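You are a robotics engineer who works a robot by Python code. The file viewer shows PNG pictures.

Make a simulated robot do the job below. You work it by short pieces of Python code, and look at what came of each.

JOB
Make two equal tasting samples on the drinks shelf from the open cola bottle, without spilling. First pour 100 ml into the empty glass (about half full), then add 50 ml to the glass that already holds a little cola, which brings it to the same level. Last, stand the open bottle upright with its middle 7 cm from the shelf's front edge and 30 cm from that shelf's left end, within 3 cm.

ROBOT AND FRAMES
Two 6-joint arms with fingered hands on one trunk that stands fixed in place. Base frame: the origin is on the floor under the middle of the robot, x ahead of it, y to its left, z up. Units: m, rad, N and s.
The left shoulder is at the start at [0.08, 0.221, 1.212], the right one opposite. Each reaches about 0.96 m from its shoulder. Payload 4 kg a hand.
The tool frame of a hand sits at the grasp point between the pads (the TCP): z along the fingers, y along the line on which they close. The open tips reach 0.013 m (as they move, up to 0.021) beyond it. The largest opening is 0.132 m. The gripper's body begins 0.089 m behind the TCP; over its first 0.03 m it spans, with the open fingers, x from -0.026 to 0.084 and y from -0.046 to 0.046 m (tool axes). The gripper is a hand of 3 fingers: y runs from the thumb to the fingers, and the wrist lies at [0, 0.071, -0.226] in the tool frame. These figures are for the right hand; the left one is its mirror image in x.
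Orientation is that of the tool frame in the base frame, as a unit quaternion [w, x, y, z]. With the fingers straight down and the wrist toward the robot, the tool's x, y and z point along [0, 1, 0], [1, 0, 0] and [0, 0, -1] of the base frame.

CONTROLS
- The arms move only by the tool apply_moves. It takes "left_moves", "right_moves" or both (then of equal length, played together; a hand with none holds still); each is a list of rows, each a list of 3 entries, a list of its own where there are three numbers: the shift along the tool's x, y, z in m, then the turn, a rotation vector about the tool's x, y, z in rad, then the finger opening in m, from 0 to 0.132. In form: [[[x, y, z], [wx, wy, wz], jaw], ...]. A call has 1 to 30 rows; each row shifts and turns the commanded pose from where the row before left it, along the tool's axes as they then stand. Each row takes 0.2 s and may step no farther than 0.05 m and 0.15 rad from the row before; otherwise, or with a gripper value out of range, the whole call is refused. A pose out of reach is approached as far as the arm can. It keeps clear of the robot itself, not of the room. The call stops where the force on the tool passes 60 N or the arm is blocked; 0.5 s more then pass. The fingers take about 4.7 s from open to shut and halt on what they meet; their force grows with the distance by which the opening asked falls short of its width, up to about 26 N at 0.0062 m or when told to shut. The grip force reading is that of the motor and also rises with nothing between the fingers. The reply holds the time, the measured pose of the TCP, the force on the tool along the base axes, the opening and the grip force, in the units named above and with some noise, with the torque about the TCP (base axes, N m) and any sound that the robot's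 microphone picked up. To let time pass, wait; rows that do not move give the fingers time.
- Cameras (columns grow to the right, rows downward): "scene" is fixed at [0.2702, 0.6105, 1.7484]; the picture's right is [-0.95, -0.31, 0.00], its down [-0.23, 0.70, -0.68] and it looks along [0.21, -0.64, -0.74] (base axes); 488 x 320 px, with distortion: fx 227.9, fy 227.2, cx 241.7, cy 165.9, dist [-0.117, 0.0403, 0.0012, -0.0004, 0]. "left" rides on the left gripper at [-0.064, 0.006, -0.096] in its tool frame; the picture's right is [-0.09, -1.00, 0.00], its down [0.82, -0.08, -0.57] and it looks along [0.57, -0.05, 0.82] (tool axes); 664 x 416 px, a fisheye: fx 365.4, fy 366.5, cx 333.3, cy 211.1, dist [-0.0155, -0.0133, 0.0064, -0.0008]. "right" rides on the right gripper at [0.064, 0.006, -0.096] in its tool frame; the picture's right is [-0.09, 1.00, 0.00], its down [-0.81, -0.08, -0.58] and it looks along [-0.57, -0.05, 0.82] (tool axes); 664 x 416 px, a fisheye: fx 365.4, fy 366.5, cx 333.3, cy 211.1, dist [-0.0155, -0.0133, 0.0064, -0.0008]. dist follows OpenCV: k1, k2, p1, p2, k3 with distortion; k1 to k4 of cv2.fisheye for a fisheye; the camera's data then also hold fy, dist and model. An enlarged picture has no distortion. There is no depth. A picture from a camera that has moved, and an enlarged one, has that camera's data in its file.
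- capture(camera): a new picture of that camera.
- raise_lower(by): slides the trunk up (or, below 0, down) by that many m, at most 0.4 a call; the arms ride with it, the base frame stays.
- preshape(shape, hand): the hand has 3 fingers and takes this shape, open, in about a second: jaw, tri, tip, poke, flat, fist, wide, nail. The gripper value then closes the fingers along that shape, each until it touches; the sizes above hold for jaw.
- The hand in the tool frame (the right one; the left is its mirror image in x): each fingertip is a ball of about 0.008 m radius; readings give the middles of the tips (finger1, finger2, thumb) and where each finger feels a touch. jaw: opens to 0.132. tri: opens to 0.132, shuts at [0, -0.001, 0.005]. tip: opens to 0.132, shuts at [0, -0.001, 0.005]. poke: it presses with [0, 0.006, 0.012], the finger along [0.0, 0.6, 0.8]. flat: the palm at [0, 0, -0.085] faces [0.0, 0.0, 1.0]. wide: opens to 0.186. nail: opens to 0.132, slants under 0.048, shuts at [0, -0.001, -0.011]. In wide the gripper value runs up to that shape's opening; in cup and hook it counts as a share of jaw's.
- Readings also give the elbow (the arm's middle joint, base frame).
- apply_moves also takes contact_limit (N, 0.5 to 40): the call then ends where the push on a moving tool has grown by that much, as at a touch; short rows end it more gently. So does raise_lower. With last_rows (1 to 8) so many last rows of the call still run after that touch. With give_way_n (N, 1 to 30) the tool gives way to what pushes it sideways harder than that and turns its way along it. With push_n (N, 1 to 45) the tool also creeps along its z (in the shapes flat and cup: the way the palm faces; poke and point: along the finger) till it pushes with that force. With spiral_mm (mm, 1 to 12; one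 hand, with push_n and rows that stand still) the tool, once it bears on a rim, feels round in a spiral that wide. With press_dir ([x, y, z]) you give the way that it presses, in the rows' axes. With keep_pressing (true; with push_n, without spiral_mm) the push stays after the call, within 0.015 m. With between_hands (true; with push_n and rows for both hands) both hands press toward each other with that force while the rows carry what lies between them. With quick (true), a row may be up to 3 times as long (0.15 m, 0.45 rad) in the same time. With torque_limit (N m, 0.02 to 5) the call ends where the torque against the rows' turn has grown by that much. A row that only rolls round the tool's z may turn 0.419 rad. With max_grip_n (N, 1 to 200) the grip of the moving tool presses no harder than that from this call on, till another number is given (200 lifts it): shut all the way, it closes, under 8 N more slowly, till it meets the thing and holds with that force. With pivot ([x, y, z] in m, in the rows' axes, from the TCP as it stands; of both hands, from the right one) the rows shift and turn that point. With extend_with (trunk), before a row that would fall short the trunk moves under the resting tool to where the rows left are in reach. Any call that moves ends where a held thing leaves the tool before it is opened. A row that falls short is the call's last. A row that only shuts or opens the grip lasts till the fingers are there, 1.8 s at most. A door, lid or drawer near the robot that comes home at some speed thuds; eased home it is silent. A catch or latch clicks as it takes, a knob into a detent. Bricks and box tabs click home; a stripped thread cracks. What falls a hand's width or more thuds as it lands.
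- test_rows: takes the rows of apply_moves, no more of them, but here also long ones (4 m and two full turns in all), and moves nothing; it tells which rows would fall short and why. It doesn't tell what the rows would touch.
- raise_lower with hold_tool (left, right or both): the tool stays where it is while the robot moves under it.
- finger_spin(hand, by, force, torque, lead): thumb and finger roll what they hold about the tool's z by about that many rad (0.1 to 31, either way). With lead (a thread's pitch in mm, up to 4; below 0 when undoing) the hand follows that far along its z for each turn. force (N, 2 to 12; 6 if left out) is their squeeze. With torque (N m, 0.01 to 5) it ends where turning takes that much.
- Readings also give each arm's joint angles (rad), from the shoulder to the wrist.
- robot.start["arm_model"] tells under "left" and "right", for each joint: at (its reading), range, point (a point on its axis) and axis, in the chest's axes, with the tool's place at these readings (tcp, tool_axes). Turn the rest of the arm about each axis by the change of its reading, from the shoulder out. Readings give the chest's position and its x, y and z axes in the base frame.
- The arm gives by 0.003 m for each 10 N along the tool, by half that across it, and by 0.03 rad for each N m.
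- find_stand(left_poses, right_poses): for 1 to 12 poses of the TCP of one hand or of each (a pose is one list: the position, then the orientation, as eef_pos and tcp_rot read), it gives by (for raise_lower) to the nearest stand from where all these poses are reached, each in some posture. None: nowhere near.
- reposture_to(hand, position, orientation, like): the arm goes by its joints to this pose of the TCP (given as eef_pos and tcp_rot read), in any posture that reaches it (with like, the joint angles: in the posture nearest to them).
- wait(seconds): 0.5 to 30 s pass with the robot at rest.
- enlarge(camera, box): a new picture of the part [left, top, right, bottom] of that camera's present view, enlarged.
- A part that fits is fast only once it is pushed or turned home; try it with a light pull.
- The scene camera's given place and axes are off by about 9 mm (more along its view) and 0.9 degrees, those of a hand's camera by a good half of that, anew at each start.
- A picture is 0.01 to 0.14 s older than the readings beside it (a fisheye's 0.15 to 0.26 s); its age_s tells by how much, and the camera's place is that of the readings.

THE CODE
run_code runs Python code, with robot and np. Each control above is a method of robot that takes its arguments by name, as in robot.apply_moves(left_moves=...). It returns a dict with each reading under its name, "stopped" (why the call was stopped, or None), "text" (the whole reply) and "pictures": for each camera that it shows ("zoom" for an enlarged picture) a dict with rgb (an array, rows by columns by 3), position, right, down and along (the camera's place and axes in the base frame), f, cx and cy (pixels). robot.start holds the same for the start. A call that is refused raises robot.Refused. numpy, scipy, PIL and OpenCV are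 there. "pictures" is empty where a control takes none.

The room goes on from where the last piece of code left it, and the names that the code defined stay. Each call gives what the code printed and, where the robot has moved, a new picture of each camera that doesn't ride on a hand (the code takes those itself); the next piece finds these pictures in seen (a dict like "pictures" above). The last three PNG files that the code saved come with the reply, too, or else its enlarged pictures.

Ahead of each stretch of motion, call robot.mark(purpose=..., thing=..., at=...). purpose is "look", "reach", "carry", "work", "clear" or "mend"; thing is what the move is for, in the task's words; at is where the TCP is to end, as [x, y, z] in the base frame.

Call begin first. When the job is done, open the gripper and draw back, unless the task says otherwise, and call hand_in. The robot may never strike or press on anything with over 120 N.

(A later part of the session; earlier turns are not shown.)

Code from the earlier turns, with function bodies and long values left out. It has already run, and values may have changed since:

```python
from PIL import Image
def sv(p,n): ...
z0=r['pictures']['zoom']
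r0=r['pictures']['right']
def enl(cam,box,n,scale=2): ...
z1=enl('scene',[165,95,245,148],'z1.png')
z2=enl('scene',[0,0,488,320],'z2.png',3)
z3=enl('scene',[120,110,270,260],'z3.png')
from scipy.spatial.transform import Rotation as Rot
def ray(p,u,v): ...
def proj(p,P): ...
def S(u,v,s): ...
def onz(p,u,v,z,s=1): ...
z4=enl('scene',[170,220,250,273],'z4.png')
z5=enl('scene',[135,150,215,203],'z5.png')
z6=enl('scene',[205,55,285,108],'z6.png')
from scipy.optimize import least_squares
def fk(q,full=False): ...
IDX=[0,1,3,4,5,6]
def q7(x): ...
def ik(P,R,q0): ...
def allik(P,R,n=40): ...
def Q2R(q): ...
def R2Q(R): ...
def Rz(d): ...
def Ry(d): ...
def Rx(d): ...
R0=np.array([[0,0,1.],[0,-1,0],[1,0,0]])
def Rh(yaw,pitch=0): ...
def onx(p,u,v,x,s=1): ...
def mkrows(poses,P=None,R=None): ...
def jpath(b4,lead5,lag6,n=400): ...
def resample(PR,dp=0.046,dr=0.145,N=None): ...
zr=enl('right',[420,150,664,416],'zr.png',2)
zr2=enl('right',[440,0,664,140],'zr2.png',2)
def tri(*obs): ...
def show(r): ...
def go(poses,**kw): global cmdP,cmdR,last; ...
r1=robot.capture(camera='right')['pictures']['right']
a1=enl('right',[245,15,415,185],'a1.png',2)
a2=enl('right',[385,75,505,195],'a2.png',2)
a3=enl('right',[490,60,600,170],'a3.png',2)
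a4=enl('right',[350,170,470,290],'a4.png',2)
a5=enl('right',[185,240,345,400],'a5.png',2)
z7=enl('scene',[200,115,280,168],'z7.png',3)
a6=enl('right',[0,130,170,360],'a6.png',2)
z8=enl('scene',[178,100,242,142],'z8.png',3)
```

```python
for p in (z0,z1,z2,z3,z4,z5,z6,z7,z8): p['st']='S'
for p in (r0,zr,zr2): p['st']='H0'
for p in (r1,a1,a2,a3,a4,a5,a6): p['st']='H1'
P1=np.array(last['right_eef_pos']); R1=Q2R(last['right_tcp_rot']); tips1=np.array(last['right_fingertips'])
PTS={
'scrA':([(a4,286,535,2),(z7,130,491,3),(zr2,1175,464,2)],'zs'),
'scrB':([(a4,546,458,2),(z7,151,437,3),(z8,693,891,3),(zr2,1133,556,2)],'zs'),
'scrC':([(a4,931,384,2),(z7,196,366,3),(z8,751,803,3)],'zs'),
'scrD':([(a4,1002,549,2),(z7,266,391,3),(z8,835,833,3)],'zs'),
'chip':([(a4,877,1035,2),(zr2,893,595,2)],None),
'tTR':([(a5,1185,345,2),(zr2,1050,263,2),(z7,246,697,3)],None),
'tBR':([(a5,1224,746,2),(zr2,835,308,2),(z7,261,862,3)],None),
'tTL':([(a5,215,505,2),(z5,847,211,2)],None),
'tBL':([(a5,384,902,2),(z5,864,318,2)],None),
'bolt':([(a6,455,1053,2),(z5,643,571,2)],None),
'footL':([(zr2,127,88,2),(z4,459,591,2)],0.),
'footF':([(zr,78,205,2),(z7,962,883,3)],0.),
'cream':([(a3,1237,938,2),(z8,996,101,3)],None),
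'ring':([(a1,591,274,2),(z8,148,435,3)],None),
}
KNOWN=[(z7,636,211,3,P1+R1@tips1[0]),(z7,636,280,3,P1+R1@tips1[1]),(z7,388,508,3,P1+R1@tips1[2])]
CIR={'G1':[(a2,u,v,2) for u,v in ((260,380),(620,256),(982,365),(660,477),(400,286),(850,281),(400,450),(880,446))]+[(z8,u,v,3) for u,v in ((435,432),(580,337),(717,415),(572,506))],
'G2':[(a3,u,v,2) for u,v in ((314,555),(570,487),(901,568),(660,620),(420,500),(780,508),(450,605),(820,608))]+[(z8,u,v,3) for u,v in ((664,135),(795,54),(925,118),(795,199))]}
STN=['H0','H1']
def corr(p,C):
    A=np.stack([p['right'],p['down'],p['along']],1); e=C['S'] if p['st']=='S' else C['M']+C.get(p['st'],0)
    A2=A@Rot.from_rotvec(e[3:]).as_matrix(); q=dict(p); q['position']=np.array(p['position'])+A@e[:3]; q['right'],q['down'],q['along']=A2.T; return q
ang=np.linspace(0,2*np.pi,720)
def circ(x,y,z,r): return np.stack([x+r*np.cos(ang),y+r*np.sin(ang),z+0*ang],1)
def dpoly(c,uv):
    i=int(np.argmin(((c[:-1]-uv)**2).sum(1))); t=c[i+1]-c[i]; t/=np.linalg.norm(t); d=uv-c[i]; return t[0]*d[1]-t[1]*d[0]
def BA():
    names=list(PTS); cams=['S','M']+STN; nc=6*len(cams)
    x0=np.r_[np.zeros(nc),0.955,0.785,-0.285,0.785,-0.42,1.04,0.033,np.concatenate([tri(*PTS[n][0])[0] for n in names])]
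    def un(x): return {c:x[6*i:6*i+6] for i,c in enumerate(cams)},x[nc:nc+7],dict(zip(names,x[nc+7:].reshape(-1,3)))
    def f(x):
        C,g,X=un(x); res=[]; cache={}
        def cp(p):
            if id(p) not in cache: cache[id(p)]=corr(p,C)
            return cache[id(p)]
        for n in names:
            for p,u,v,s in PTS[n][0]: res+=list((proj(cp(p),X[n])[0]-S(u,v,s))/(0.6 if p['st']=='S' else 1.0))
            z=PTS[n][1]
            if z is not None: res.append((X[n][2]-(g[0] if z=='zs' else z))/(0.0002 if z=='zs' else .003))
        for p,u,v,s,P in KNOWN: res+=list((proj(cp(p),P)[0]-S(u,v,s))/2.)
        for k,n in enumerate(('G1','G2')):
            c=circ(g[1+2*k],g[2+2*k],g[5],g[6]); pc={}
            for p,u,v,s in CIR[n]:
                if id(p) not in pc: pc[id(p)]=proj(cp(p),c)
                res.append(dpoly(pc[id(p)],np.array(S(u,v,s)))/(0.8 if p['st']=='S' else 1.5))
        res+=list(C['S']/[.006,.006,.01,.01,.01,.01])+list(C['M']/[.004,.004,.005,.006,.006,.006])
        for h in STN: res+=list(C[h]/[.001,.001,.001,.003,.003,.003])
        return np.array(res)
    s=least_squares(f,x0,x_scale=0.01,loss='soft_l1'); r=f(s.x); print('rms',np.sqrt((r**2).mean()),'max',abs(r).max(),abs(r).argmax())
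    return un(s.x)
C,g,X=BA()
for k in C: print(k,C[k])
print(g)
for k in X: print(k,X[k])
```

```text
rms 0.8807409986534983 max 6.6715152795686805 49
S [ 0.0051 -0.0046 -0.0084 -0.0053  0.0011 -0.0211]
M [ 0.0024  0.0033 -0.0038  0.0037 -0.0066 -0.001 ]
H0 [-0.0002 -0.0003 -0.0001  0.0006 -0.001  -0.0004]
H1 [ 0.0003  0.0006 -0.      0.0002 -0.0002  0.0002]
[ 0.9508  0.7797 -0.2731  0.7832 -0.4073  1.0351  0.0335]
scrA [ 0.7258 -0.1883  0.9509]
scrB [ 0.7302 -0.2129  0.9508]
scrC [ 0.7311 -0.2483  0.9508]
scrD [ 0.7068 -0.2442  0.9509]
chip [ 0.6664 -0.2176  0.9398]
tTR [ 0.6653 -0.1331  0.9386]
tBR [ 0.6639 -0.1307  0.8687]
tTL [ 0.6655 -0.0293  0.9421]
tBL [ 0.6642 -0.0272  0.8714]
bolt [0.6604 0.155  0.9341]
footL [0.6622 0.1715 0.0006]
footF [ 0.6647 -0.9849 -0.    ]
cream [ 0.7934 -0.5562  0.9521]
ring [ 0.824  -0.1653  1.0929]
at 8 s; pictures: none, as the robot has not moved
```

```python
del PTS['tTL']; C,g,X=BA(); print(g, X['ring'])
def sil(p,u,v,xy,s=2):
    o,d=ray(corr(p,C),*S(u,v,s)); t=((np.array(xy)-o[:2])@d[:2])/(d[:2]@d[:2]); q=o+t*d
    n=np.array([d[1],-d[0]])/np.linalg.norm(d[:2]); return (q[:2]-xy)@n,q[2]-g[0]
B=X['ring'][:2]
L=[(483,155),(492,230),(499,305),(480,378),(461,440),(447,520),(439,590),(446,680),(460,750),(470,830),(481,895),(500,970),(510,1040),(515,1120),(525,1190),(548,1255)]
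Rr=[(676,132),(683,210),(690,283),(727,353),(758,405),(792,485),(813,560),(820,640),(822,720),(828,800),(832,875),(827,950),(835,1010),(848,1090),(850,1160),(838,1225)]
for a,b in zip(L,Rr):
    ra,za=sil(a1,*a,B); rb,zb=sil(a1,*b,B); print('z %.4f %.4f r %.4f off %.4f'%(za,zb,(rb-ra)/2,(ra+rb)/2))
G1=g[1:3];G2=g[3:5]
for a,b in (((260,380),(982,365)),((268,650),(927,650)),((273,870),(878,893)),((275,1100),(829,1130)),((297,880),(846,880)),((288,375),(952,360))):
    ra,za=sil(a2,*a,G1); rb,zb=sil(a2,*b,G1); print('glass z %.4f %.4f r %.4f off %.4f'%(za,zb,(rb-ra)/2,(ra+rb)/2))
def oncyl(p,u,v,xy,r,s=2,far=False):
    o,d=ray(corr(p,C),*S(u,v,s)); a=d[:2]@d[:2]; m=o[:2]-xy; b=m@d[:2]; c=m@m-r*r; t=(-b+(1 if far else -1)*np.sqrt(b*b-a*c))/a; return (o+t*d)[2]-g[0]
print('level near',oncyl(a2,590,981,G1,.0288),'far',oncyl(a2,565,743,G1,.0288,far=True),'floor',oncyl(a2,570,1151,G1,.028),'base',oncyl(a2,565,1248,G1,.030))
print('scene: near',oncyl(z8,600,672,G1,.0288,3),'far',oncyl(z8,605,526,G1,.0288,3,True),'floor',oncyl(z8,605,734,G1,.028,3),'base',oncyl(z8,610,772,G1,.030,3))
print('G2 floor near',oncyl(z8,820,426,G2,.028,3),'far',oncyl(z8,820,306,G2,.028,3,True))
print('label',oncyl(a1,640,795,B,.026),oncyl(a1,655,950,B,.026),'liq',oncyl(a1,600,387,B,.016))
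ca6=corr(a6,C); print('left end',onz(ca6,695,810,g[0],2),onz(ca6,1160,222,g[0],2)); cz5=corr(z5,C); print(onz(cz5,10,288,g[0],2),onz(cz5,552,453,g[0],2))
cr1=corr(r1,C)
print('capped front',onz(cr1,425,432,g[0],2),'back',onz(cr1,585,292,g[0],2),'cap',onz(cr1,746,285,g[0],2))
cz8=corr(z8,C); print('cartons',onz(cz8,385,395,g[0],3),onz(cz8,548,315,g[0],3),onz(cz8,620,222,g[0],3),onz(cz8,1090,163,g[0],3),onz(cz8,1352,40,g[0],3))
cz6=corr(z6,C); print('apple',onz(cz6,378,441,g[0],2),onz(cz6,200,415,g[0],2),onz(cz6,325,322,g[0],2))
cz1=corr(z1,C); print('upper',onx(cz1,155,240,.666,2),onx(cz1,178,320,.666,2),'tag',onx(cz6,494,62,.665,2))
```

```text
rms 0.6466600140725112 max 3.8686281483323155 45
[ 0.9509  0.7798 -0.2732  0.7832 -0.4075  1.0352  0.0335] [ 0.824  -0.1655  1.0929]
z 0.1569 0.1570 r 0.0122 off 0.0003
z 0.1484 0.1482 r 0.0123 off 0.0003
z 0.1396 0.1397 r 0.0125 off 0.0002
z 0.1313 0.1310 r 0.0164 off 0.0004
z 0.1240 0.1243 r 0.0200 off 0.0004
z 0.1143 0.1139 r 0.0235 off 0.0006
z 0.1054 0.1039 r 0.0259 off 0.0005
z 0.0932 0.0931 r 0.0264 off 0.0002
z 0.0833 0.0819 r 0.0260 off 0.0002
z 0.0716 0.0703 r 0.0262 off 0.0002
z 0.0617 0.0589 r 0.0260 off 0.0002
z 0.0497 0.0473 r 0.0247 off 0.0001
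z 0.0384 0.0376 r 0.0250 off 0.0003
z 0.0251 0.0241 r 0.0261 off 0.0004
z 0.0128 0.0120 r 0.0260 off 0.0002
z 0.0006 0.0004 r 0.0236 off -0.0000
glass z 0.0833 0.0845 r 0.0333 off 0.0000
glass z 0.0551 0.0564 r 0.0320 off 0.0004
glass z 0.0300 0.0301 r 0.0307 off 0.0004
glass z 0.0016 0.0018 r 0.0295 off 0.0004
glass z 0.0288 0.0311 r 0.0278 off 0.0001
glass z 0.0836 0.0848 r 0.0306 off 0.0000
level near 0.03170385461580294 far 0.03194839102352365 floor 0.011836769093019894 base 0.0013817895168992678
scene: near 0.031178713236043376 far 0.03178383692976283 floor 0.011390164448430995 base 0.0010325636228505353
G2 floor near 0.011344865551575323 far 0.010416075695436344
label 0.08203712010218323 0.0599875009366615 liq 0.13128269041482787
left end [0.6981 0.1238 0.9509] [0.9989 0.1279 0.9509]
[0.9485 0.1288 0.9509] [0.7096 0.1286 0.9509]
capped front [ 0.7778 -0.0345  0.9509] back [ 0.912  -0.1256  0.9509] cap [ 0.8843 -0.226   0.9509]
cartons [ 0.8931 -0.3691  0.9509] [ 0.8684 -0.4175  0.9509] [ 0.8693 -0.4649  0.9509] [ 0.7572 -0.5378  0.9509] [ 0.7092 -0.6242  0.9509]
apple [ 0.7669 -0.7462  0.9509] [ 0.8797 -0.737   0.9509] [ 0.8503 -0.8745  0.9509]
upper [0.666  0.0881 1.3214] [0.666  0.0863 1.293 ] tag [ 0.665  -0.6389  1.2291]
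at 8 s; pictures: none, as the robot has not moved
```

```python
from scipy.spatial.transform import Slerp
ZS=g[0]; ZG=0.078
cmdP=np.array(last['right_eef_pos']); cmdR=Q2R(last['right_tcp_rot'])
def ease(n): t=np.linspace(0,1,n+1)[1:]; return t*t*(3-2*t)
def line(P,R,n,j0,j1=None):
    j1=j0 if j1 is None else j1
    sl=Slerp([0,1],Rot.from_matrix([cmdR,R]))
    return [(cmdP+(P-cmdP)*s,sl(s).as_matrix(),j0+(j1-j0)*s) for s in ease(n)]
Rg=Rh(-11,0); Pg=np.array([B[0],B[1],ZS+ZG])+0.003*Rg[:,2]
Ppre=Pg-0.105*Rg[:,2]
robot.mark(purpose='reach',thing='open cola bottle',at=[float(v) for v in Pg])
r=go(line(Ppre,Rg,9,0.076)); show(r)
r2=robot.capture(camera='right')['pictures']['right']; Image.fromarray(r2['rgb']).resize((1328,832),Image.LANCZOS).save('r2.png')
b1=enl('right',[230,0,450,220],'b1.png',2)
z9=enl('scene',[175,105,255,158],'z9.png',3)
print(r['right_fingertips'])
```

```text
stopped None t 9.9
 pos [ 0.7244 -0.146   1.0281] err [ 0.0005  0.0001 -0.0008] roterr [ 0.0032  0.004  -0.0064]
 F [0.5, 0.7, -0.3] T [0.0, 0.01, -0.01] open 0.0754 grip 0.2 q [-0.119, 0.209, 0.0, 2.012, 0.585, -0.737, 1.121] chest [0.0038, 0.0009, 1.211]
  right joints allow a turn about the tool's z of [0.698, -5.061]
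b1.png {'f': 931.8, 'cx': 310.0, 'cy': 639.3} (664, 664, 3)
z9.png {'f': 1346.1, 'cx': 405.0, 'cy': 368.0} (321, 488, 3)
[[0.0109, 0.0457, 0.0061], [-0.0123, 0.0456, 0.006], [0.0004, -0.0473, 0.0039]]
at 10 s; pictures: scene, r2.png, b1.png, z9.png
```

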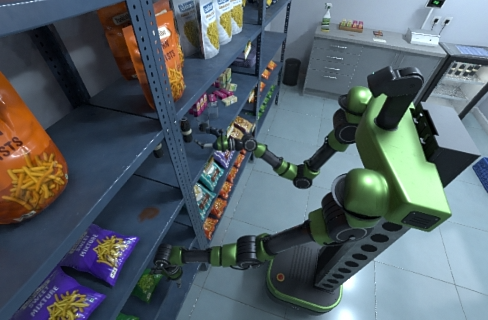

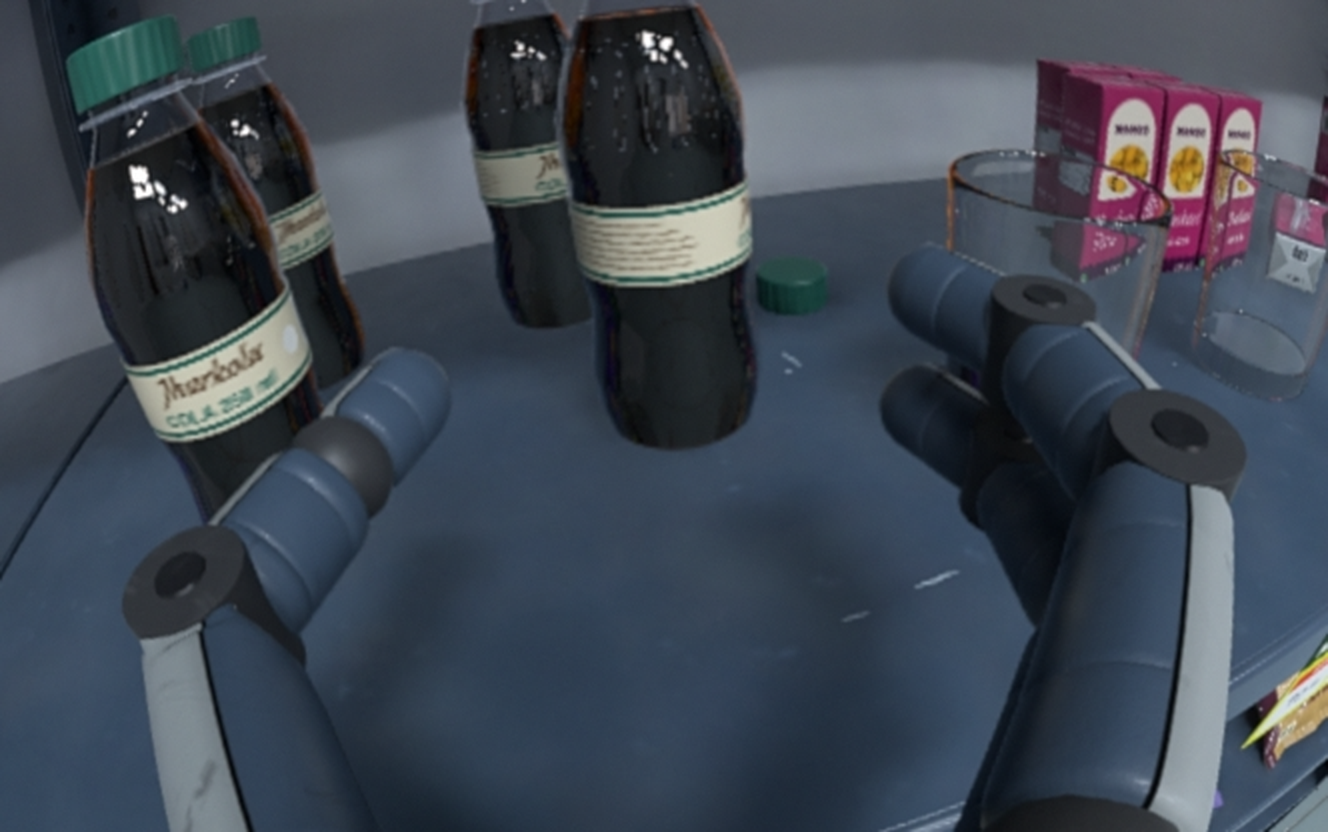

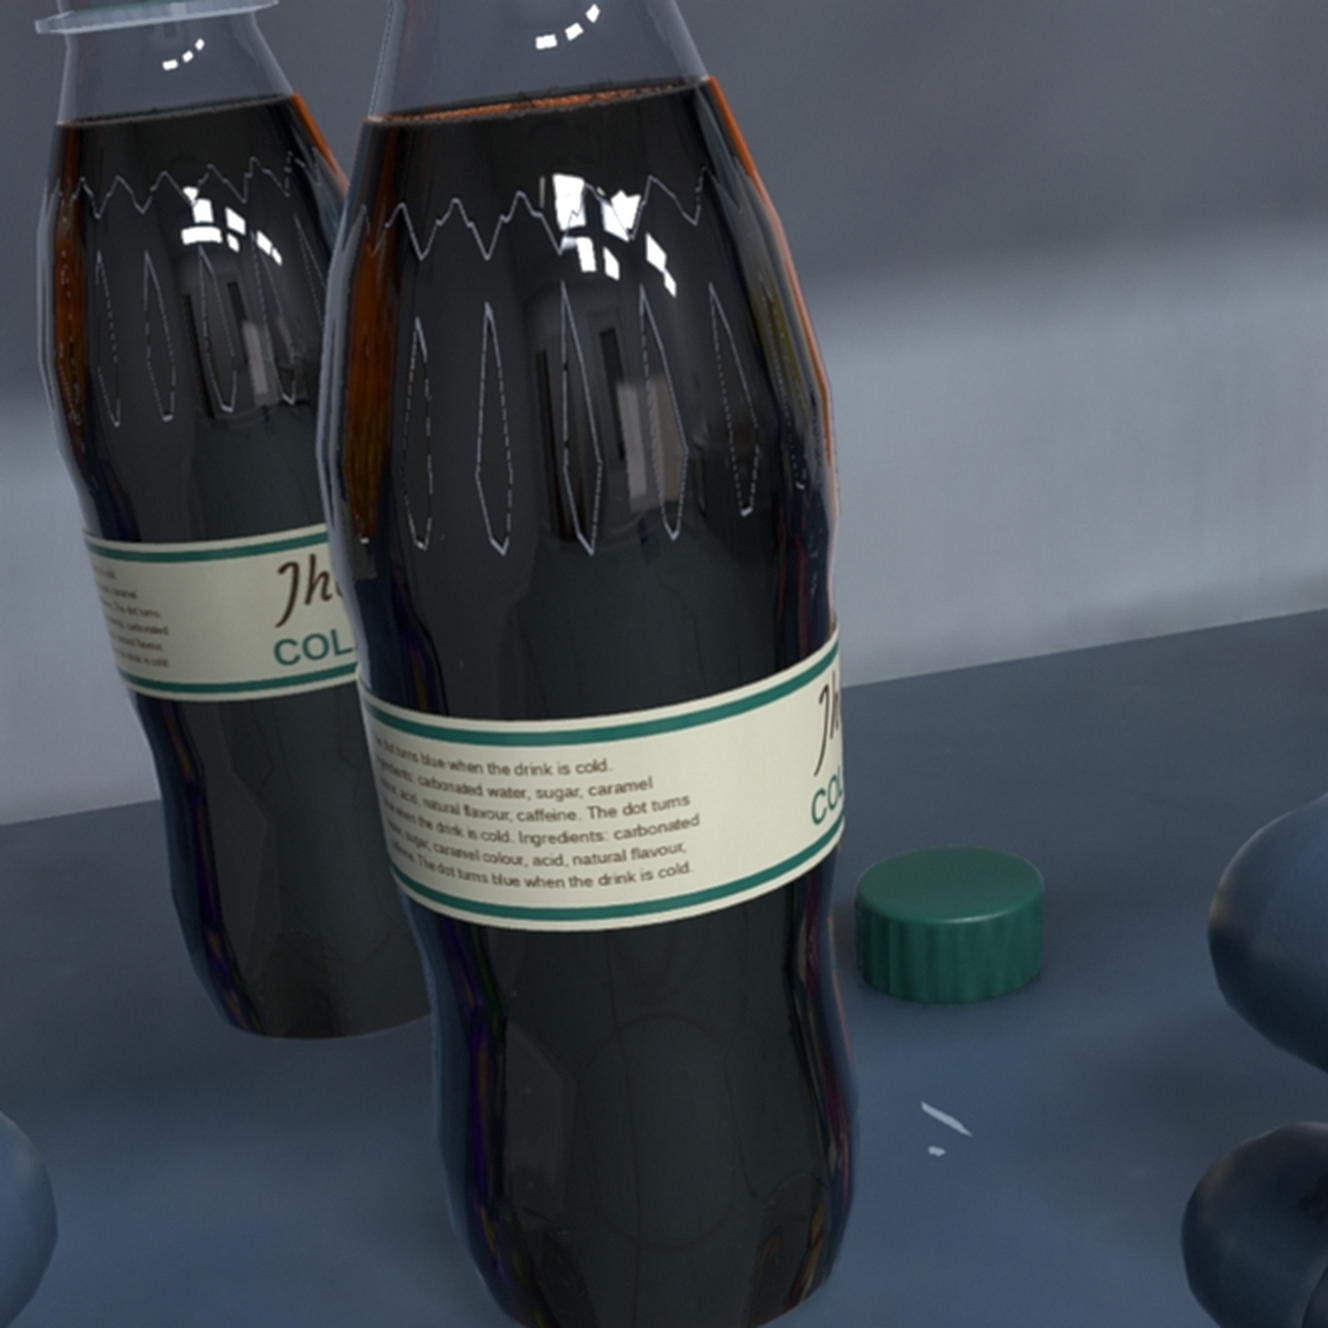

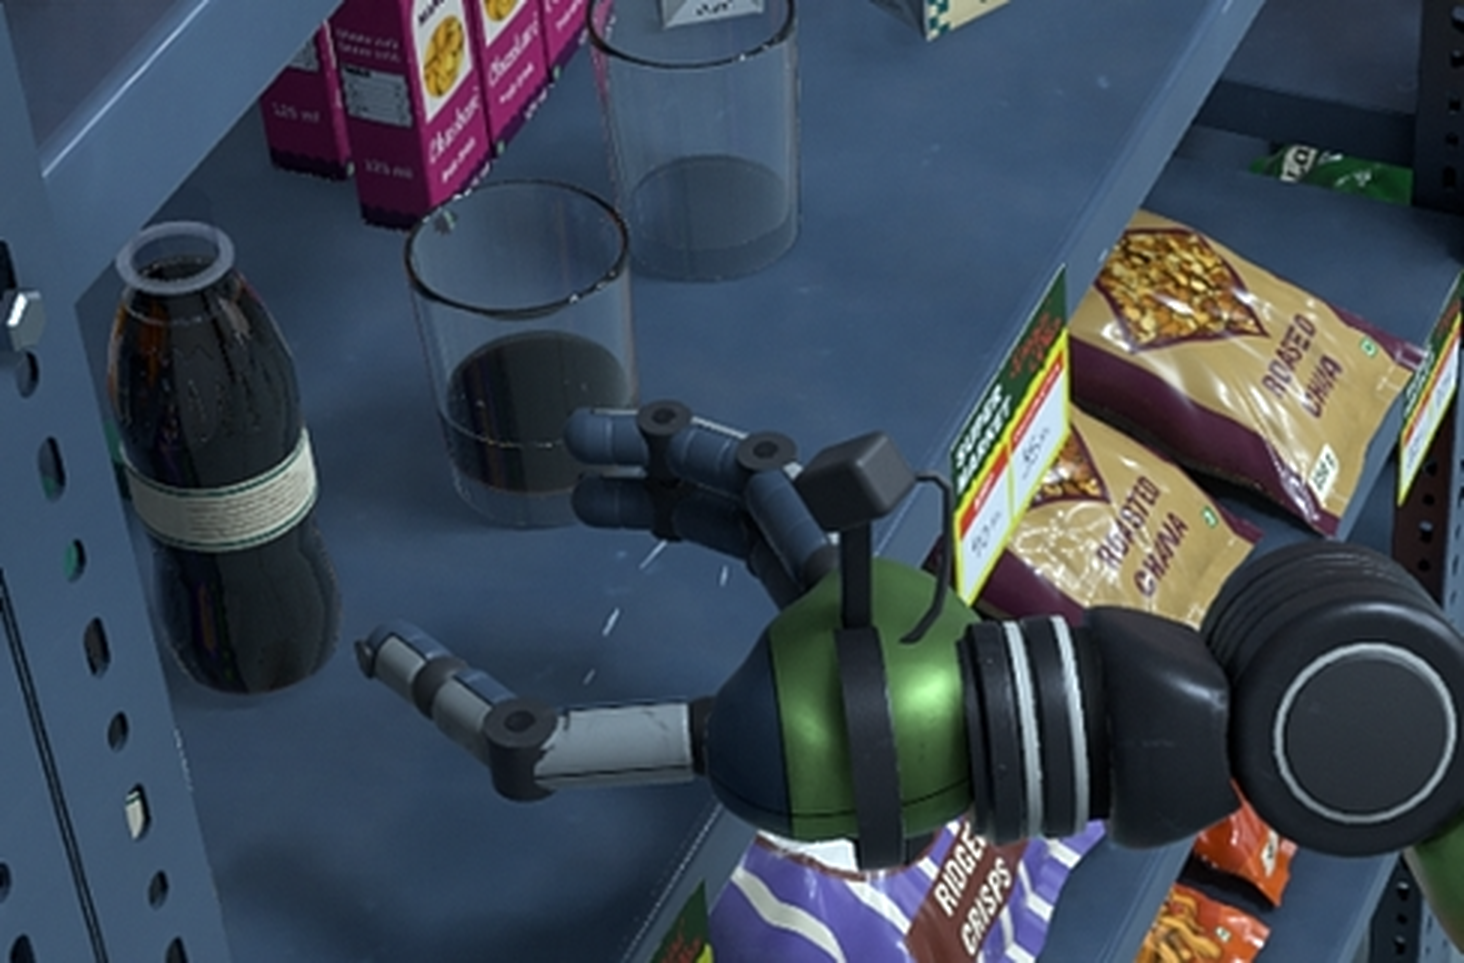

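```python
r2['st']=b1['st']='H2'; z9['st']='S'
P2=np.array(last['right_eef_pos']); R2=Q2R(last['right_tcp_rot']); tips2=np.array(last['right_fingertips'])
print('bottle sil',sil(b1,357,670,B),sil(b1,839,625,B),sil(b1,394,880,B),sil(b1,843,835,B))
print(proj(corr(r2,C),[X['scrA'],X['scrB']])*2+.5, proj(corr(z9,C),P2+tips2@R2.T)*3+1)
STN=['H0','H1','H2']
PTS['scrA'][0].append((r2,855,616,2)); PTS['scrB'][0].append((r2,937,579,2))
PTS['scrE']=([(a1,941,1133,2),(b1,946,1119,2)],'zs'); PTS['scrF']=([(a1,930,1158,2),(b1,937,1151,2)],'zs')
PTS['leaf']=([(a1,571,681,2),(b1,503,553,2)],None)
KNOWN+=[(z9,591,435,3,P2+R2@tips2[0]),(z9,598,501,3,P2+R2@tips2[1]),(z9,390,648,3,P2+R2@tips2[2])]
C,g,X=BA(); print(g,X['ring'],C)
B=X['ring'][:2];G1=g[1:3];G2=g[3:5];ZS=g[0]
c2=corr(r2,C); c9=corr(z9,C)
for n,a,b in (('f dist',(1045,294),(664,414)),('f mid',(1180,428),(766,449)),('t mid',(180,573),(518,720)),('t dist',(338,470),(440,688))):
    x,e=tri((c2,*a,2),(c9,*b,3)); print(n,R2.T@(x-P2),e)
```

```text
bottle sil (np.float64(-0.026118735182327293), np.float64(0.08316411608160768)) (np.float64(0.025004149986724625), np.float64(0.08218162925381178)) (np.float64(-0.02617673872570095), np.float64(0.05967354869848429)) (np.float64(0.02472679118551677), np.float64(0.05908104031321204))
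[[863.478  624.3164]
 [943.8679 586.0281]] [[578.7816 437.9502]
 [587.3037 502.8775]
 [383.5517 654.6789]]
rms 0.6299603840399073 max 3.514584371466943 49
[ 0.9508  0.7813 -0.2721  0.7849 -0.4072  1.0355  0.0337] [ 0.8257 -0.1637  1.0936] {'S': array([ 0.0057, -0.0024, -0.0157, -0.0047,  0.0002, -0.0215]), 'M': array([ 0.0012,  0.0036, -0.0053,  0.0042, -0.0068, -0.0015]), 'H0': array([-0.0002, -0.0002, -0.0002,  0.0015, -0.0001, -0.0002]), 'H1': array([-0.0002, -0.0001,  0.0006,  0.0001, -0.0002,  0.0005]), 'H2': array([ 0.0005,  0.0005, -0.0005, -0.0006, -0.0008, -0.0006])}
f dist [ 0.0194  0.0571 -0.0142] [0. 0.]
f mid [ 0.0187  0.0601 -0.0472] [0.0002 0.0002]
t mid [ 0.0104 -0.0603 -0.0508] [0.0004 0.0004]
t dist [ 0.0003 -0.0526 -0.0173] [0.0005 0.0005]
at 10 s; pictures: none, as the robot has not moved
```

```python
ZG=0.074
Pg=np.array([B[0],B[1],ZS+ZG+0.0005])
robot.mark(purpose='reach',thing='open cola bottle',at=[float(v) for v in Pg])
r=go(line(Pg,Rg,8,0.076,0.070)); show(r)
r3=robot.capture(camera='right')['pictures']['right']; Image.fromarray(r3['rgb']).resize((1328,832),Image.LANCZOS).save('r3.png')
if r['stopped'] is None:
    r=go([(cmdP,cmdR,0.0)]*3,max_grip_n=15); show(r); print(r['text'])
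r4=robot.capture(camera='right')['pictures']['right']; Image.fromarray(r4['rgb']).resize((1328,832),Image.LANCZOS).save('r4.png')
z10=enl('scene',[165,105,245,158],'z10.png',3)
```

```text
stopped None t 12.0
 pos [ 0.8279 -0.1652  1.0243] err [ 0.0022 -0.0015 -0.001 ] roterr [ 0.0028 -0.0003 -0.0062]
 F [-0.4, 0.5, -0.8] T [0.0, 0.01, 0.03] open 0.0706 grip 0.1 q [-0.061, 0.44, 0.0, 1.653, 0.756, -0.665, 0.937] chest [0.0043, 0.0008, 1.211]
  right joints allow a turn about the tool's z of [0.698, -4.887]
stopped None t 13.9
 pos [ 0.8282 -0.1649  1.024 ] err [ 0.0025 -0.0012 -0.0013] roterr [ 0.006   0.0037 -0.0064]
 F [0.2, -0.2, 0.1] T [0.02, -0.01, -0.05] open 0.0439 grip 14.8 q [-0.061, 0.442, 0.0, 1.651, 0.756, -0.665, 0.937] chest [0.0053, 0.0002, 1.2122]
  left_mean force [0.02, 0.02, -0.11]
  right_mean force [0.06, -0.02, 0.14]
  right_touch [[0.0119, 0.0253, 0.0057], [-0.0114, 0.0244, 0.0048], [-0.0004, -0.0232, 0.0039]]
  right joints allow a turn about the tool's z of [0.698, -4.887]
time: 13.9
left_eef_pos: [0.6893, 0.4425, 0.6368]
left_tcp_rot: [0.104, 0.685, 0.686, 0.223]
left_force: [0.8, -0.2, -0.9]
left_mean force: [0.02, 0.02, -0.11]
left_torque: [-0.03, 0.01, 0.02]
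left_opening: 0.1319
left_grip_force: 0.2
left_shape: jaw
left_fingertips: [[-0.0126, 0.0745, 0.0047], [0.0124, 0.0735, 0.0054], [0.0002, -0.0755, 0.0036]]
left_joint angles: [0.311, 0.658, 0.0, 0.824, -0.215, -1.655, -0.251]
left_elbow: [0.3278, 0.3024, 0.9376]
right_eef_pos: [0.8282, -0.1649, 1.024]
right_tcp_rot: [0.068, 0.705, -0.072, 0.702]
right_force: [0.2, -0.2, 0.1]
right_mean force: [0.06, -0.02, 0.14]
right_torque: [0.02, -0.01, -0.05]
right_opening: 0.0439
right_grip_force: 14.8
right_shape: jaw
right_fingertips: [[0.0118, 0.0301, 0.0051], [-0.0118, 0.0302, 0.005], [0.0001, -0.0301, 0.0043]]
right_touch: [[0.0119, 0.0253, 0.0057], [-0.0114, 0.0244, 0.0048], [-0.0004, -0.0232, 0.0039]]
right_joint angles: [-0.061, 0.442, 0.0, 1.651, 0.756, -0.665, 0.937]
right_elbow: [0.2774, -0.2069, 0.8901]
right joints allow a turn about the tool's z of: [0.698, -4.887]
trunk travel left (down, up): [-0.464, 0.376]
chest position: [0.0053, 0.0002, 1.2122]
chest axes: [[1.0, 0.0001, -0.0034], [-0.0001, 1.0, -0.0006], [0.0034, 0.0006, 1.0]]
z10.png {'f': 1341.6, 'cx': 465.0, 'cy': 367.8} (321, 488, 3)
at 14 s; pictures: scene, r3.png, r4.png, z10.png
```

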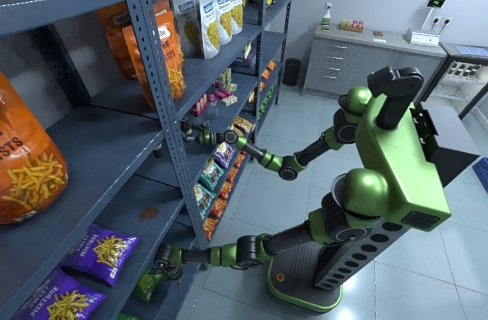

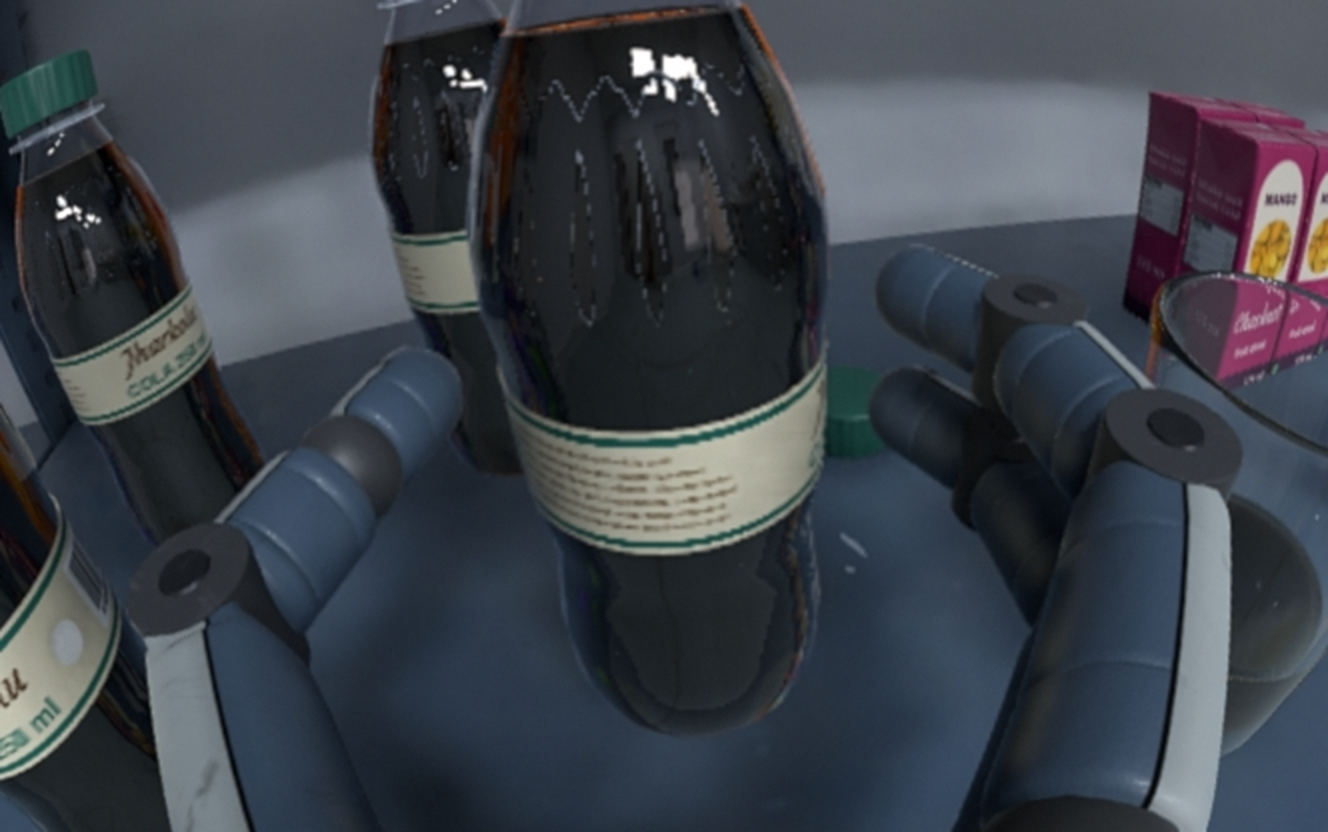

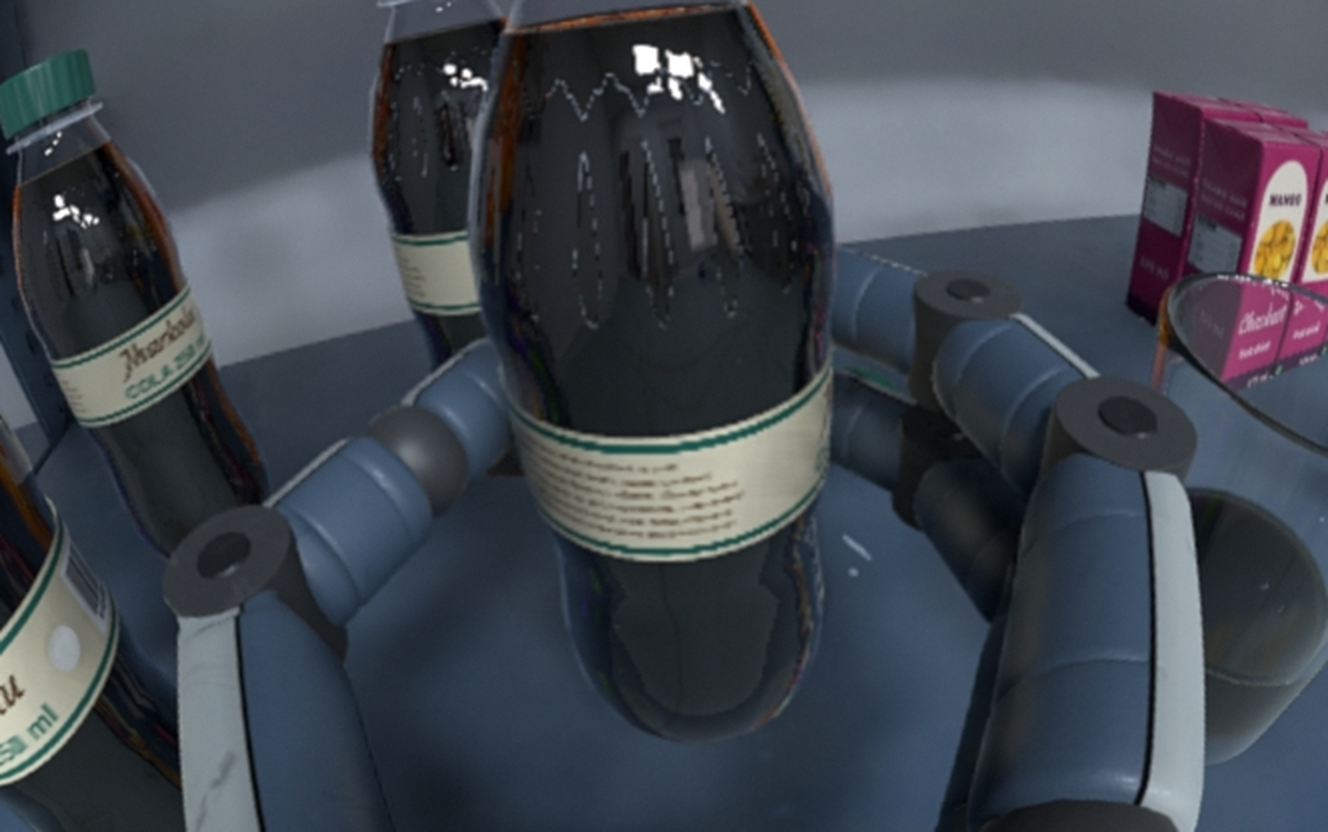

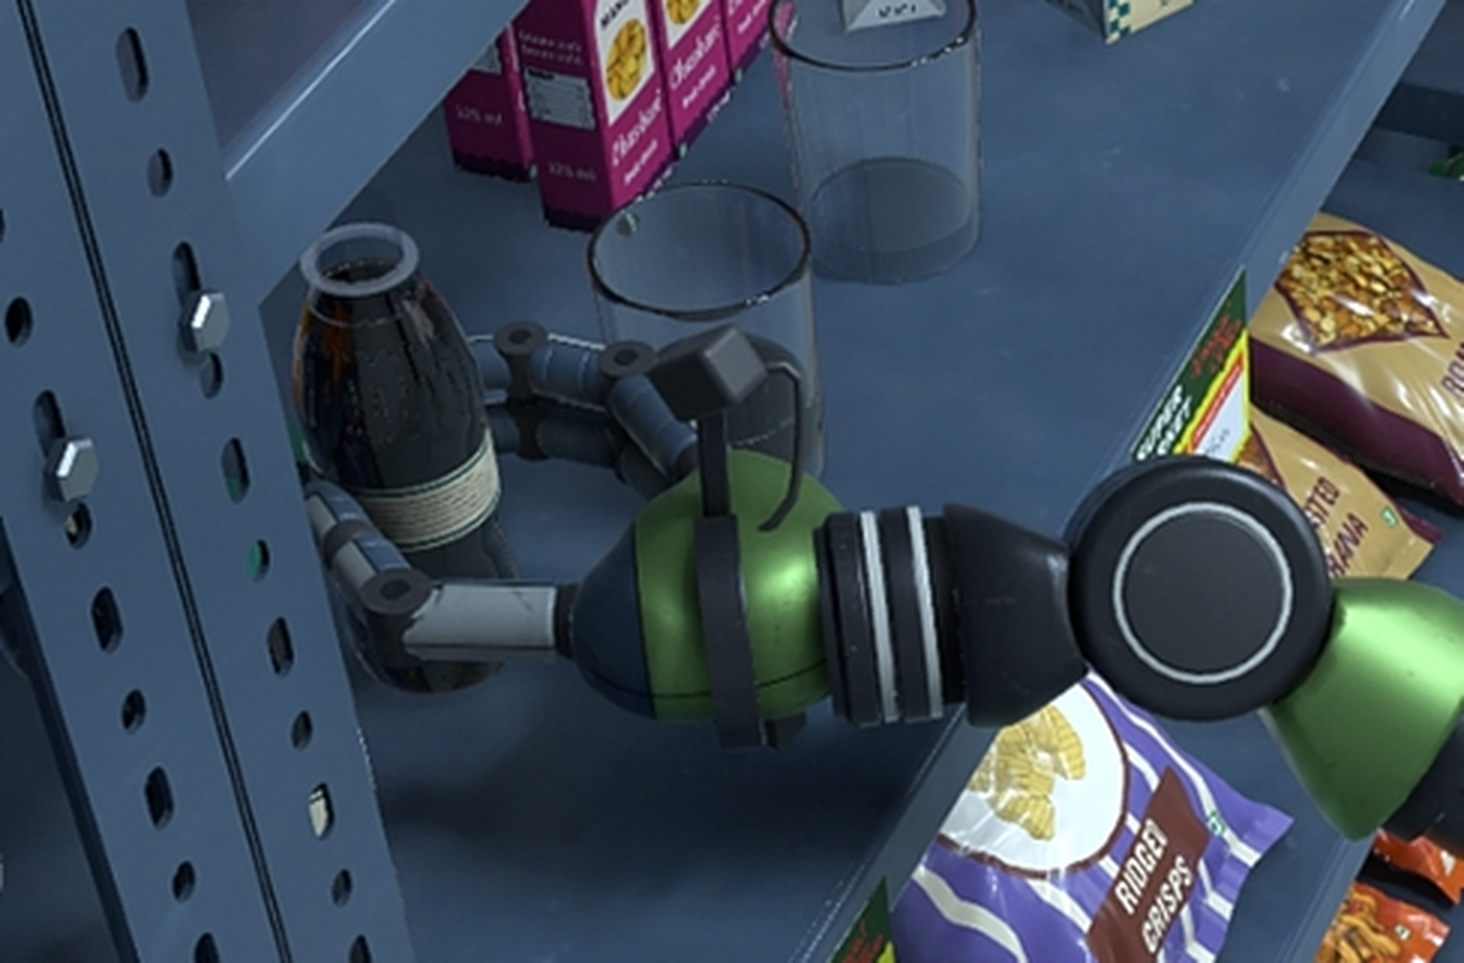

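```python
P4=np.array(last['right_eef_pos']); R4=Q2R(last['right_tcp_rot']); r4['st']='H4'; z10['st']='S'
hb0=enl('right',[230,150,440,360],'hb0.png',1); hb0['st']='H4'
print([sil(r4,*a,B) for a in ((511,396),(833,368),(540,510),(827,462),(500,32),(755,5))])
print('ring',onz(corr(z10,C),360,260,X['ring'][2],3),onz(corr(z9,C),176,259,X['ring'][2],3))
print('axis in tool',R4.T@(np.r_[B,ZS]-P4),R4.T@np.array([0,0,1.]))
pz=np.array([0,0.002,0.0124,0.0246,0.038,0.0485,0.060,0.093,0.1045,0.114,0.124,0.131,0.1396,0.1575])
pr=np.array([0.02,0.0236,0.026,0.0261,0.025,0.0247,0.026,0.0263,0.0259,0.0235,0.020,0.0164,0.0125,0.0122])
zz=np.linspace(0,0.1575,1576)
def vol(th,w=0.0008,head=0.0):
    r=np.interp(zz,pz,pr)-w; t=np.radians(th); rl=r[-1]
    # liquid where z cos - x sin < H cos - rl sin + head
    x0=(zz*np.cos(t)-(zz[-1]*np.cos(t)-rl*np.sin(t)+head))/np.sin(t); u=np.clip(x0/r,-1,1)
    return (r*r*(np.arccos(u)-u*np.sqrt(1-u*u))).sum()*1e-4*1e6
for w in (0.0003,0.0005,0.0008): print(w,(np.pi*(np.interp(zz,pz,pr)-w)**2)[zz<0.1313].sum()*100)
for th in (30,40,45,50,55,60,63,66,69,72,74,76,78,80,82,84,86,88,90): print(th,[round(vol(th,0.0005,h)) for h in (0,0.002,0.004,0.006)])
```

```text
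hb0.png {'f': 1052.6, 'cx': 326.2, 'cy': 188.4} (664, 664, 3)
[(np.float64(-0.02464066612023234), np.float64(0.07879351150286296)), (np.float64(0.0264020757449529), np.float64(0.07760128372776542)), (np.float64(-0.024837986765306925), np.float64(0.055640851592254514)), (np.float64(0.025955988115819485), np.float64(0.05921878397694724)), (np.float64(-0.01620063751439383), np.float64(0.1316438452232661)), (np.float64(0.017143446271227516), np.float64(0.13128155542662567))]
ring [ 0.8252 -0.1633  1.0936] [ 0.825  -0.1628  1.0936]
axis in tool [-0.0733 -0.0003 -0.0023] [ 1.     -0.0052 -0.0048]
0.0003 250.28189525228836
0.0005 246.24888649616605
0.0008 240.261247029295
30 [256, 257, 258, 259]
40 [255, 256, 257, 258]
45 [254, 255, 256, 257]
50 [252, 254, 256, 257]
55 [249, 252, 254, 256]
60 [243, 247, 250, 253]
63 [238, 243, 247, 251]
66 [231, 237, 242, 247]
69 [223, 229, 236, 241]
72 [212, 219, 227, 234]
74 [202, 211, 219, 227]
76 [189, 200, 209, 219]
78 [172, 185, 196, 207]
80 [153, 166, 179, 192]
82 [133, 146, 160, 173]
84 [112, 125, 139, 153]
86 [91, 104, 118, 132]
88 [71, 84, 97, 111]
90 [52, 64, 77, 90]
at 14 s; pictures: hb0.png
```

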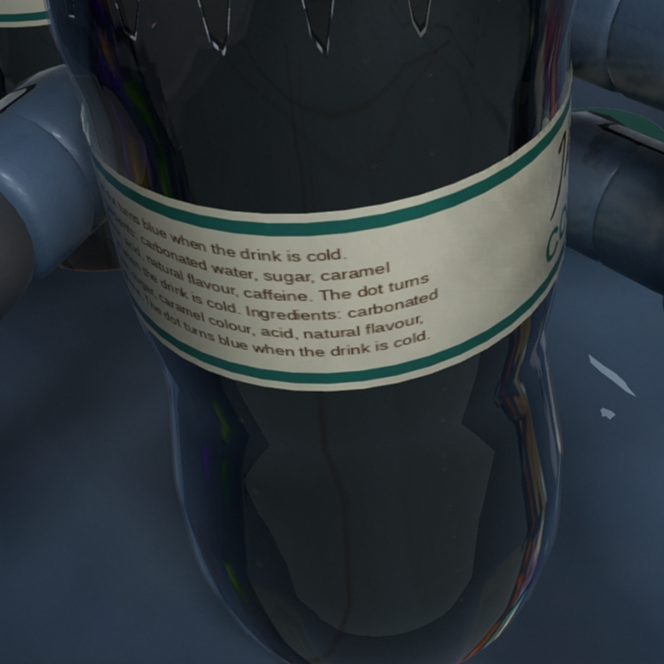

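```python
from scipy.interpolate import CubicSpline, PchipInterpolator
BOT=np.array([-0.0733,0.0,-0.0026]); LIP=BOT+np.array([0.1575,-0.012,0]); RIM=g[5]; HEAD=-40
lipz=PchipInterpolator([25,35,45,55,65,75,85,100],[1.118,1.104,1.087,1.071,1.061,1.055,1.053,1.053])
def pour(G,th,off=0.008,head=HEAD,dz=0):
    R=Rz(head)@Rx(-th)@R0; d=Rz(head)[:,1]
    return np.r_[G,float(lipz(th))+dz]-off*d-R@LIP,R
a_=np.linspace(0,2*np.pi,24,endpoint=False)
SP=[[*(BOT+[z,r*np.cos(a),r*np.sin(a)]),0] for z,r in list(zip(np.linspace(0,.1575,30),np.interp(np.linspace(0,.1575,30),pz,pr)))+[(0.1425,0.0155)] for a in a_]
nb=len(SP)
for x in (-.012,.012): SP+=[[x,.030,.005,.009],[x,.046,-.012,.011],[x,.05,-.028,.011],[x,.055,-.044,.013],[x,.042,-.065,.013]]
SP+=[[0,-.03,.004,.009],[0,-.04,-.015,.011],[0,-.055,-.046,.015],[0,-.04,-.065,.013],[0,0,-.11,.05],[0,.015,-.135,.055],[0,.035,-.17,.04],[0,.071,-.226,.065],[.07,.006,-.10,.025]]
SP=np.array(SP)
def dcyl(Q,c,r,top): return np.hypot(np.maximum(np.linalg.norm(Q[:,:2]-c,axis=1)-r,0),np.maximum(Q[:,2]-top,0))
def dbox(Q,lo,hi): return np.linalg.norm(np.maximum(np.maximum(np.array(lo)-Q,Q-np.array(hi)),0),axis=1)
def clear(P,R):
    Q=P+SP[:,:3]@R.T; rr=SP[:,3]
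    D={'G1':dcyl(Q,G1,.0337,RIM),'G2':dcyl(Q,G2,.0337,RIM),'cb':dcyl(Q,[.803,-.027],.027,ZS+.16),'shelf':dbox(Q,[.666,-1,ZS-.03],[1.1,.13,ZS]),'up':dbox(Q,[.666,-1,1.29],[1.1,.13,1.32]),
       'mango':dbox(Q,[.868,-.52,ZS],[.93,-.365,ZS+.115]),'cream':np.min([dcyl(Q,np.array([.775,-.547])*(1-t)+np.array([.727,-.634])*t,.022,ZS+.03) for t in np.linspace(0,1,8)],0)}
    return {k:round(float((v-rr).min()),3) for k,v in D.items()}
for G in (G2,G1):
    for th in (35,45,55,65,75,85,92): print(th,pour(G,th)[0],clear(*pour(G,th)))
def spline(keys,n):
    K=np.array(keys,float); w=np.array([1,1,1,.001,.001])
    t=np.r_[0,np.cumsum(np.linalg.norm(np.diff(K,axis=0)*w,axis=1))]; cs=CubicSpline(t/t[-1],K,bc_type='natural')
    return [(k[:3],Rz(k[3])@Rx(-k[4])@R0,0.0) for k in cs(ease(n))]
carry=spline([[*cmdP,-11,0],[.818,-.162,1.046,-11,0],[.775,-.158,1.066,-12,0],[.712,-.185,1.075,-17,0],[.68,-.28,1.075,-27,0],[.68,-.39,1.068,-36,5],[.705,-.452,1.056,-40,19],[*pour(G2,35)[0],-40,35]],28)
qq=np.array(last['right_joint angles'])
for p,R,_ in carry[::2]+[carry[-1]]:
    qq,e=ik(p,R,qq); print(p,qq[IDX].round(2),clear(p,R))
print(robot.test_rows(right_moves=mkrows(carry))['text'])
```

```text
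35 [ 0.7444 -0.4595  1.0419] {'G1': 0.082, 'G2': -0.009, 'cb': 0.307, 'shelf': 0.02, 'up': 0.162, 'mango': 0.089, 'cream': 0.037}
45 [ 0.7381 -0.4671  1.0359] {'G1': 0.087, 'G2': 0.004, 'cb': 0.307, 'shelf': 0.019, 'up': 0.175, 'mango': 0.086, 'cream': 0.036}
55 [ 0.733  -0.4731  1.0325] {'G1': 0.081, 'G2': 0.004, 'cb': 0.306, 'shelf': 0.022, 'up': 0.174, 'mango': 0.083, 'cream': 0.039}
65 [ 0.7295 -0.4773  1.0363] {'G1': 0.078, 'G2': 0.005, 'cb': 0.305, 'shelf': 0.021, 'up': 0.164, 'mango': 0.082, 'cream': 0.045}
75 [ 0.7275 -0.4797  1.0448] {'G1': 0.075, 'G2': 0.005, 'cb': 0.303, 'shelf': 0.026, 'up': 0.15, 'mango': 0.081, 'cream': 0.056}
85 [ 0.7272 -0.48    1.0576] {'G1': 0.073, 'G2': 0.009, 'cb': 0.301, 'shelf': 0.037, 'up': 0.134, 'mango': 0.08, 'cream': 0.065}
92 [ 0.728  -0.4791  1.0679] {'G1': 0.071, 'G2': 0.013, 'cb': 0.299, 'shelf': 0.047, 'up': 0.122, 'mango': 0.079, 'cream': 0.071}
35 [ 0.7408 -0.3245  1.0419] {'G1': -0.009, 'G2': 0.03, 'cb': 0.185, 'shelf': 0.02, 'up': 0.162, 'mango': 0.105, 'cream': 0.159}
45 [ 0.7345 -0.332   1.0359] {'G1': 0.004, 'G2': 0.03, 'cb': 0.185, 'shelf': 0.019, 'up': 0.175, 'mango': 0.107, 'cream': 0.15}
55 [ 0.7294 -0.338   1.0325] {'G1': 0.004, 'G2': 0.03, 'cb': 0.184, 'shelf': 0.022, 'up': 0.176, 'mango': 0.108, 'cream': 0.144}
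65 [ 0.7259 -0.3423  1.0363] {'G1': 0.005, 'G2': 0.03, 'cb': 0.182, 'shelf': 0.021, 'up': 0.166, 'mango': 0.109, 'cream': 0.141}
75 [ 0.7239 -0.3446  1.0448] {'G1': 0.005, 'G2': 0.031, 'cb': 0.18, 'shelf': 0.026, 'up': 0.153, 'mango': 0.109, 'cream': 0.143}
85 [ 0.7236 -0.345   1.0576] {'G1': 0.009, 'G2': 0.034, 'cb': 0.178, 'shelf': 0.037, 'up': 0.136, 'mango': 0.109, 'cream': 0.15}
92 [ 0.7244 -0.3441  1.0679] {'G1': 0.013, 'G2': 0.039, 'cb': 0.175, 'shelf': 0.047, 'up': 0.124, 'mango': 0.109, 'cream': 0.158}
[ 0.8253 -0.1636  1.027 ] [-0.06  0.45  1.64  0.77 -0.67  0.93] {'G1': 0.017, 'G2': 0.152, 'cb': 0.033, 'shelf': 0.003, 'up': 0.168, 'mango': 0.16, 'cream': 0.305}
[ 0.8213 -0.1627  1.0398] [-0.06  0.45  1.68  0.73 -0.7   0.97] {'G1': 0.019, 'G2': 0.153, 'cb': 0.033, 'shelf': 0.016, 'up': 0.155, 'mango': 0.162, 'cream': 0.307}
[ 0.8059 -0.1599  1.0565] [-0.07  0.44  1.76  0.67 -0.74  1.04] {'G1': 0.026, 'G2': 0.158, 'cb': 0.035, 'shelf': 0.032, 'up': 0.139, 'mango': 0.171, 'cream': 0.314}
[ 0.7719 -0.1582  1.0666] [-0.09  0.37  1.89  0.58 -0.78  1.14] {'G1': 0.037, 'G2': 0.166, 'cb': 0.052, 'shelf': 0.043, 'up': 0.128, 'mango': 0.191, 'cream': 0.322}
[ 0.732  -0.1698  1.0728] [-0.1   0.29  2.04  0.48 -0.82  1.23] {'G1': 0.052, 'G2': 0.167, 'cb': 0.086, 'shelf': 0.049, 'up': 0.126, 'mango': 0.207, 'cream': 0.319}
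[ 0.7006 -0.2005  1.0759] [-0.07  0.23  2.15  0.4  -0.85  1.3 ] {'G1': 0.051, 'G2': 0.158, 'cb': 0.125, 'shelf': 0.052, 'up': 0.13, 'mango': 0.21, 'cream': 0.301}
[ 0.6847 -0.247   1.0759] [-0.    0.19  2.2   0.37 -0.86  1.32] {'G1': 0.043, 'G2': 0.13, 'cb': 0.163, 'shelf': 0.052, 'up': 0.13, 'mango': 0.195, 'cream': 0.268}
[ 0.6783 -0.2978  1.0743] [ 0.08  0.19  2.2   0.38 -0.86  1.32] {'G1': 0.048, 'G2': 0.095, 'cb': 0.202, 'shelf': 0.05, 'up': 0.131, 'mango': 0.178, 'cream': 0.224}
[ 0.6765 -0.3453  1.0718] [ 0.17  0.2   2.18  0.39 -0.87  1.29] {'G1': 0.065, 'G2': 0.068, 'cb': 0.24, 'shelf': 0.047, 'up': 0.134, 'mango': 0.168, 'cream': 0.181}
[ 0.6802 -0.3916  1.0678] [ 0.24  0.23  2.14  0.4  -0.9   1.23] {'G1': 0.072, 'G2': 0.051, 'cb': 0.278, 'shelf': 0.042, 'up': 0.137, 'mango': 0.158, 'cream': 0.137}
[ 0.6905 -0.433   1.062 ] [ 0.31  0.28  2.07  0.38 -0.96  1.14] {'G1': 0.082, 'G2': 0.035, 'cb': 0.312, 'shelf': 0.035, 'up': 0.14, 'mango': 0.147, 'cream': 0.097}
[ 0.7095 -0.4545  1.0543] [ 0.32  0.35  1.98  0.33 -1.02  1.04] {'G1': 0.087, 'G2': 0.019, 'cb': 0.321, 'shelf': 0.028, 'up': 0.144, 'mango': 0.128, 'cream': 0.067}
[ 0.7303 -0.459   1.0469] [ 0.31  0.4   1.9   0.26 -1.08  0.96] {'G1': 0.084, 'G2': 0.002, 'cb': 0.317, 'shelf': 0.022, 'up': 0.154, 'mango': 0.105, 'cream': 0.048}
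[ 0.7427 -0.4595  1.0425] [ 0.29  0.43  1.86  0.21 -1.1   0.92] {'G1': 0.082, 'G2': -0.008, 'cb': 0.308, 'shelf': 0.02, 'up': 0.161, 'mango': 0.091, 'cream': 0.038}
[ 0.7444 -0.4595  1.0419] [ 0.29  0.43  1.85  0.21 -1.11  0.91] {'G1': 0.082, 'G2': -0.009, 'cb': 0.307, 'shelf': 0.02, 'up': 0.162, 'mango': 0.089, 'cream': 0.037}
every row is in reach
right fingertips at the last pose, as now bent (base frame): [[0.737, -0.476, 1.067], [0.728, -0.487, 1.047], [0.764, -0.443, 1.022]]
at 14 s; pictures: scene
```

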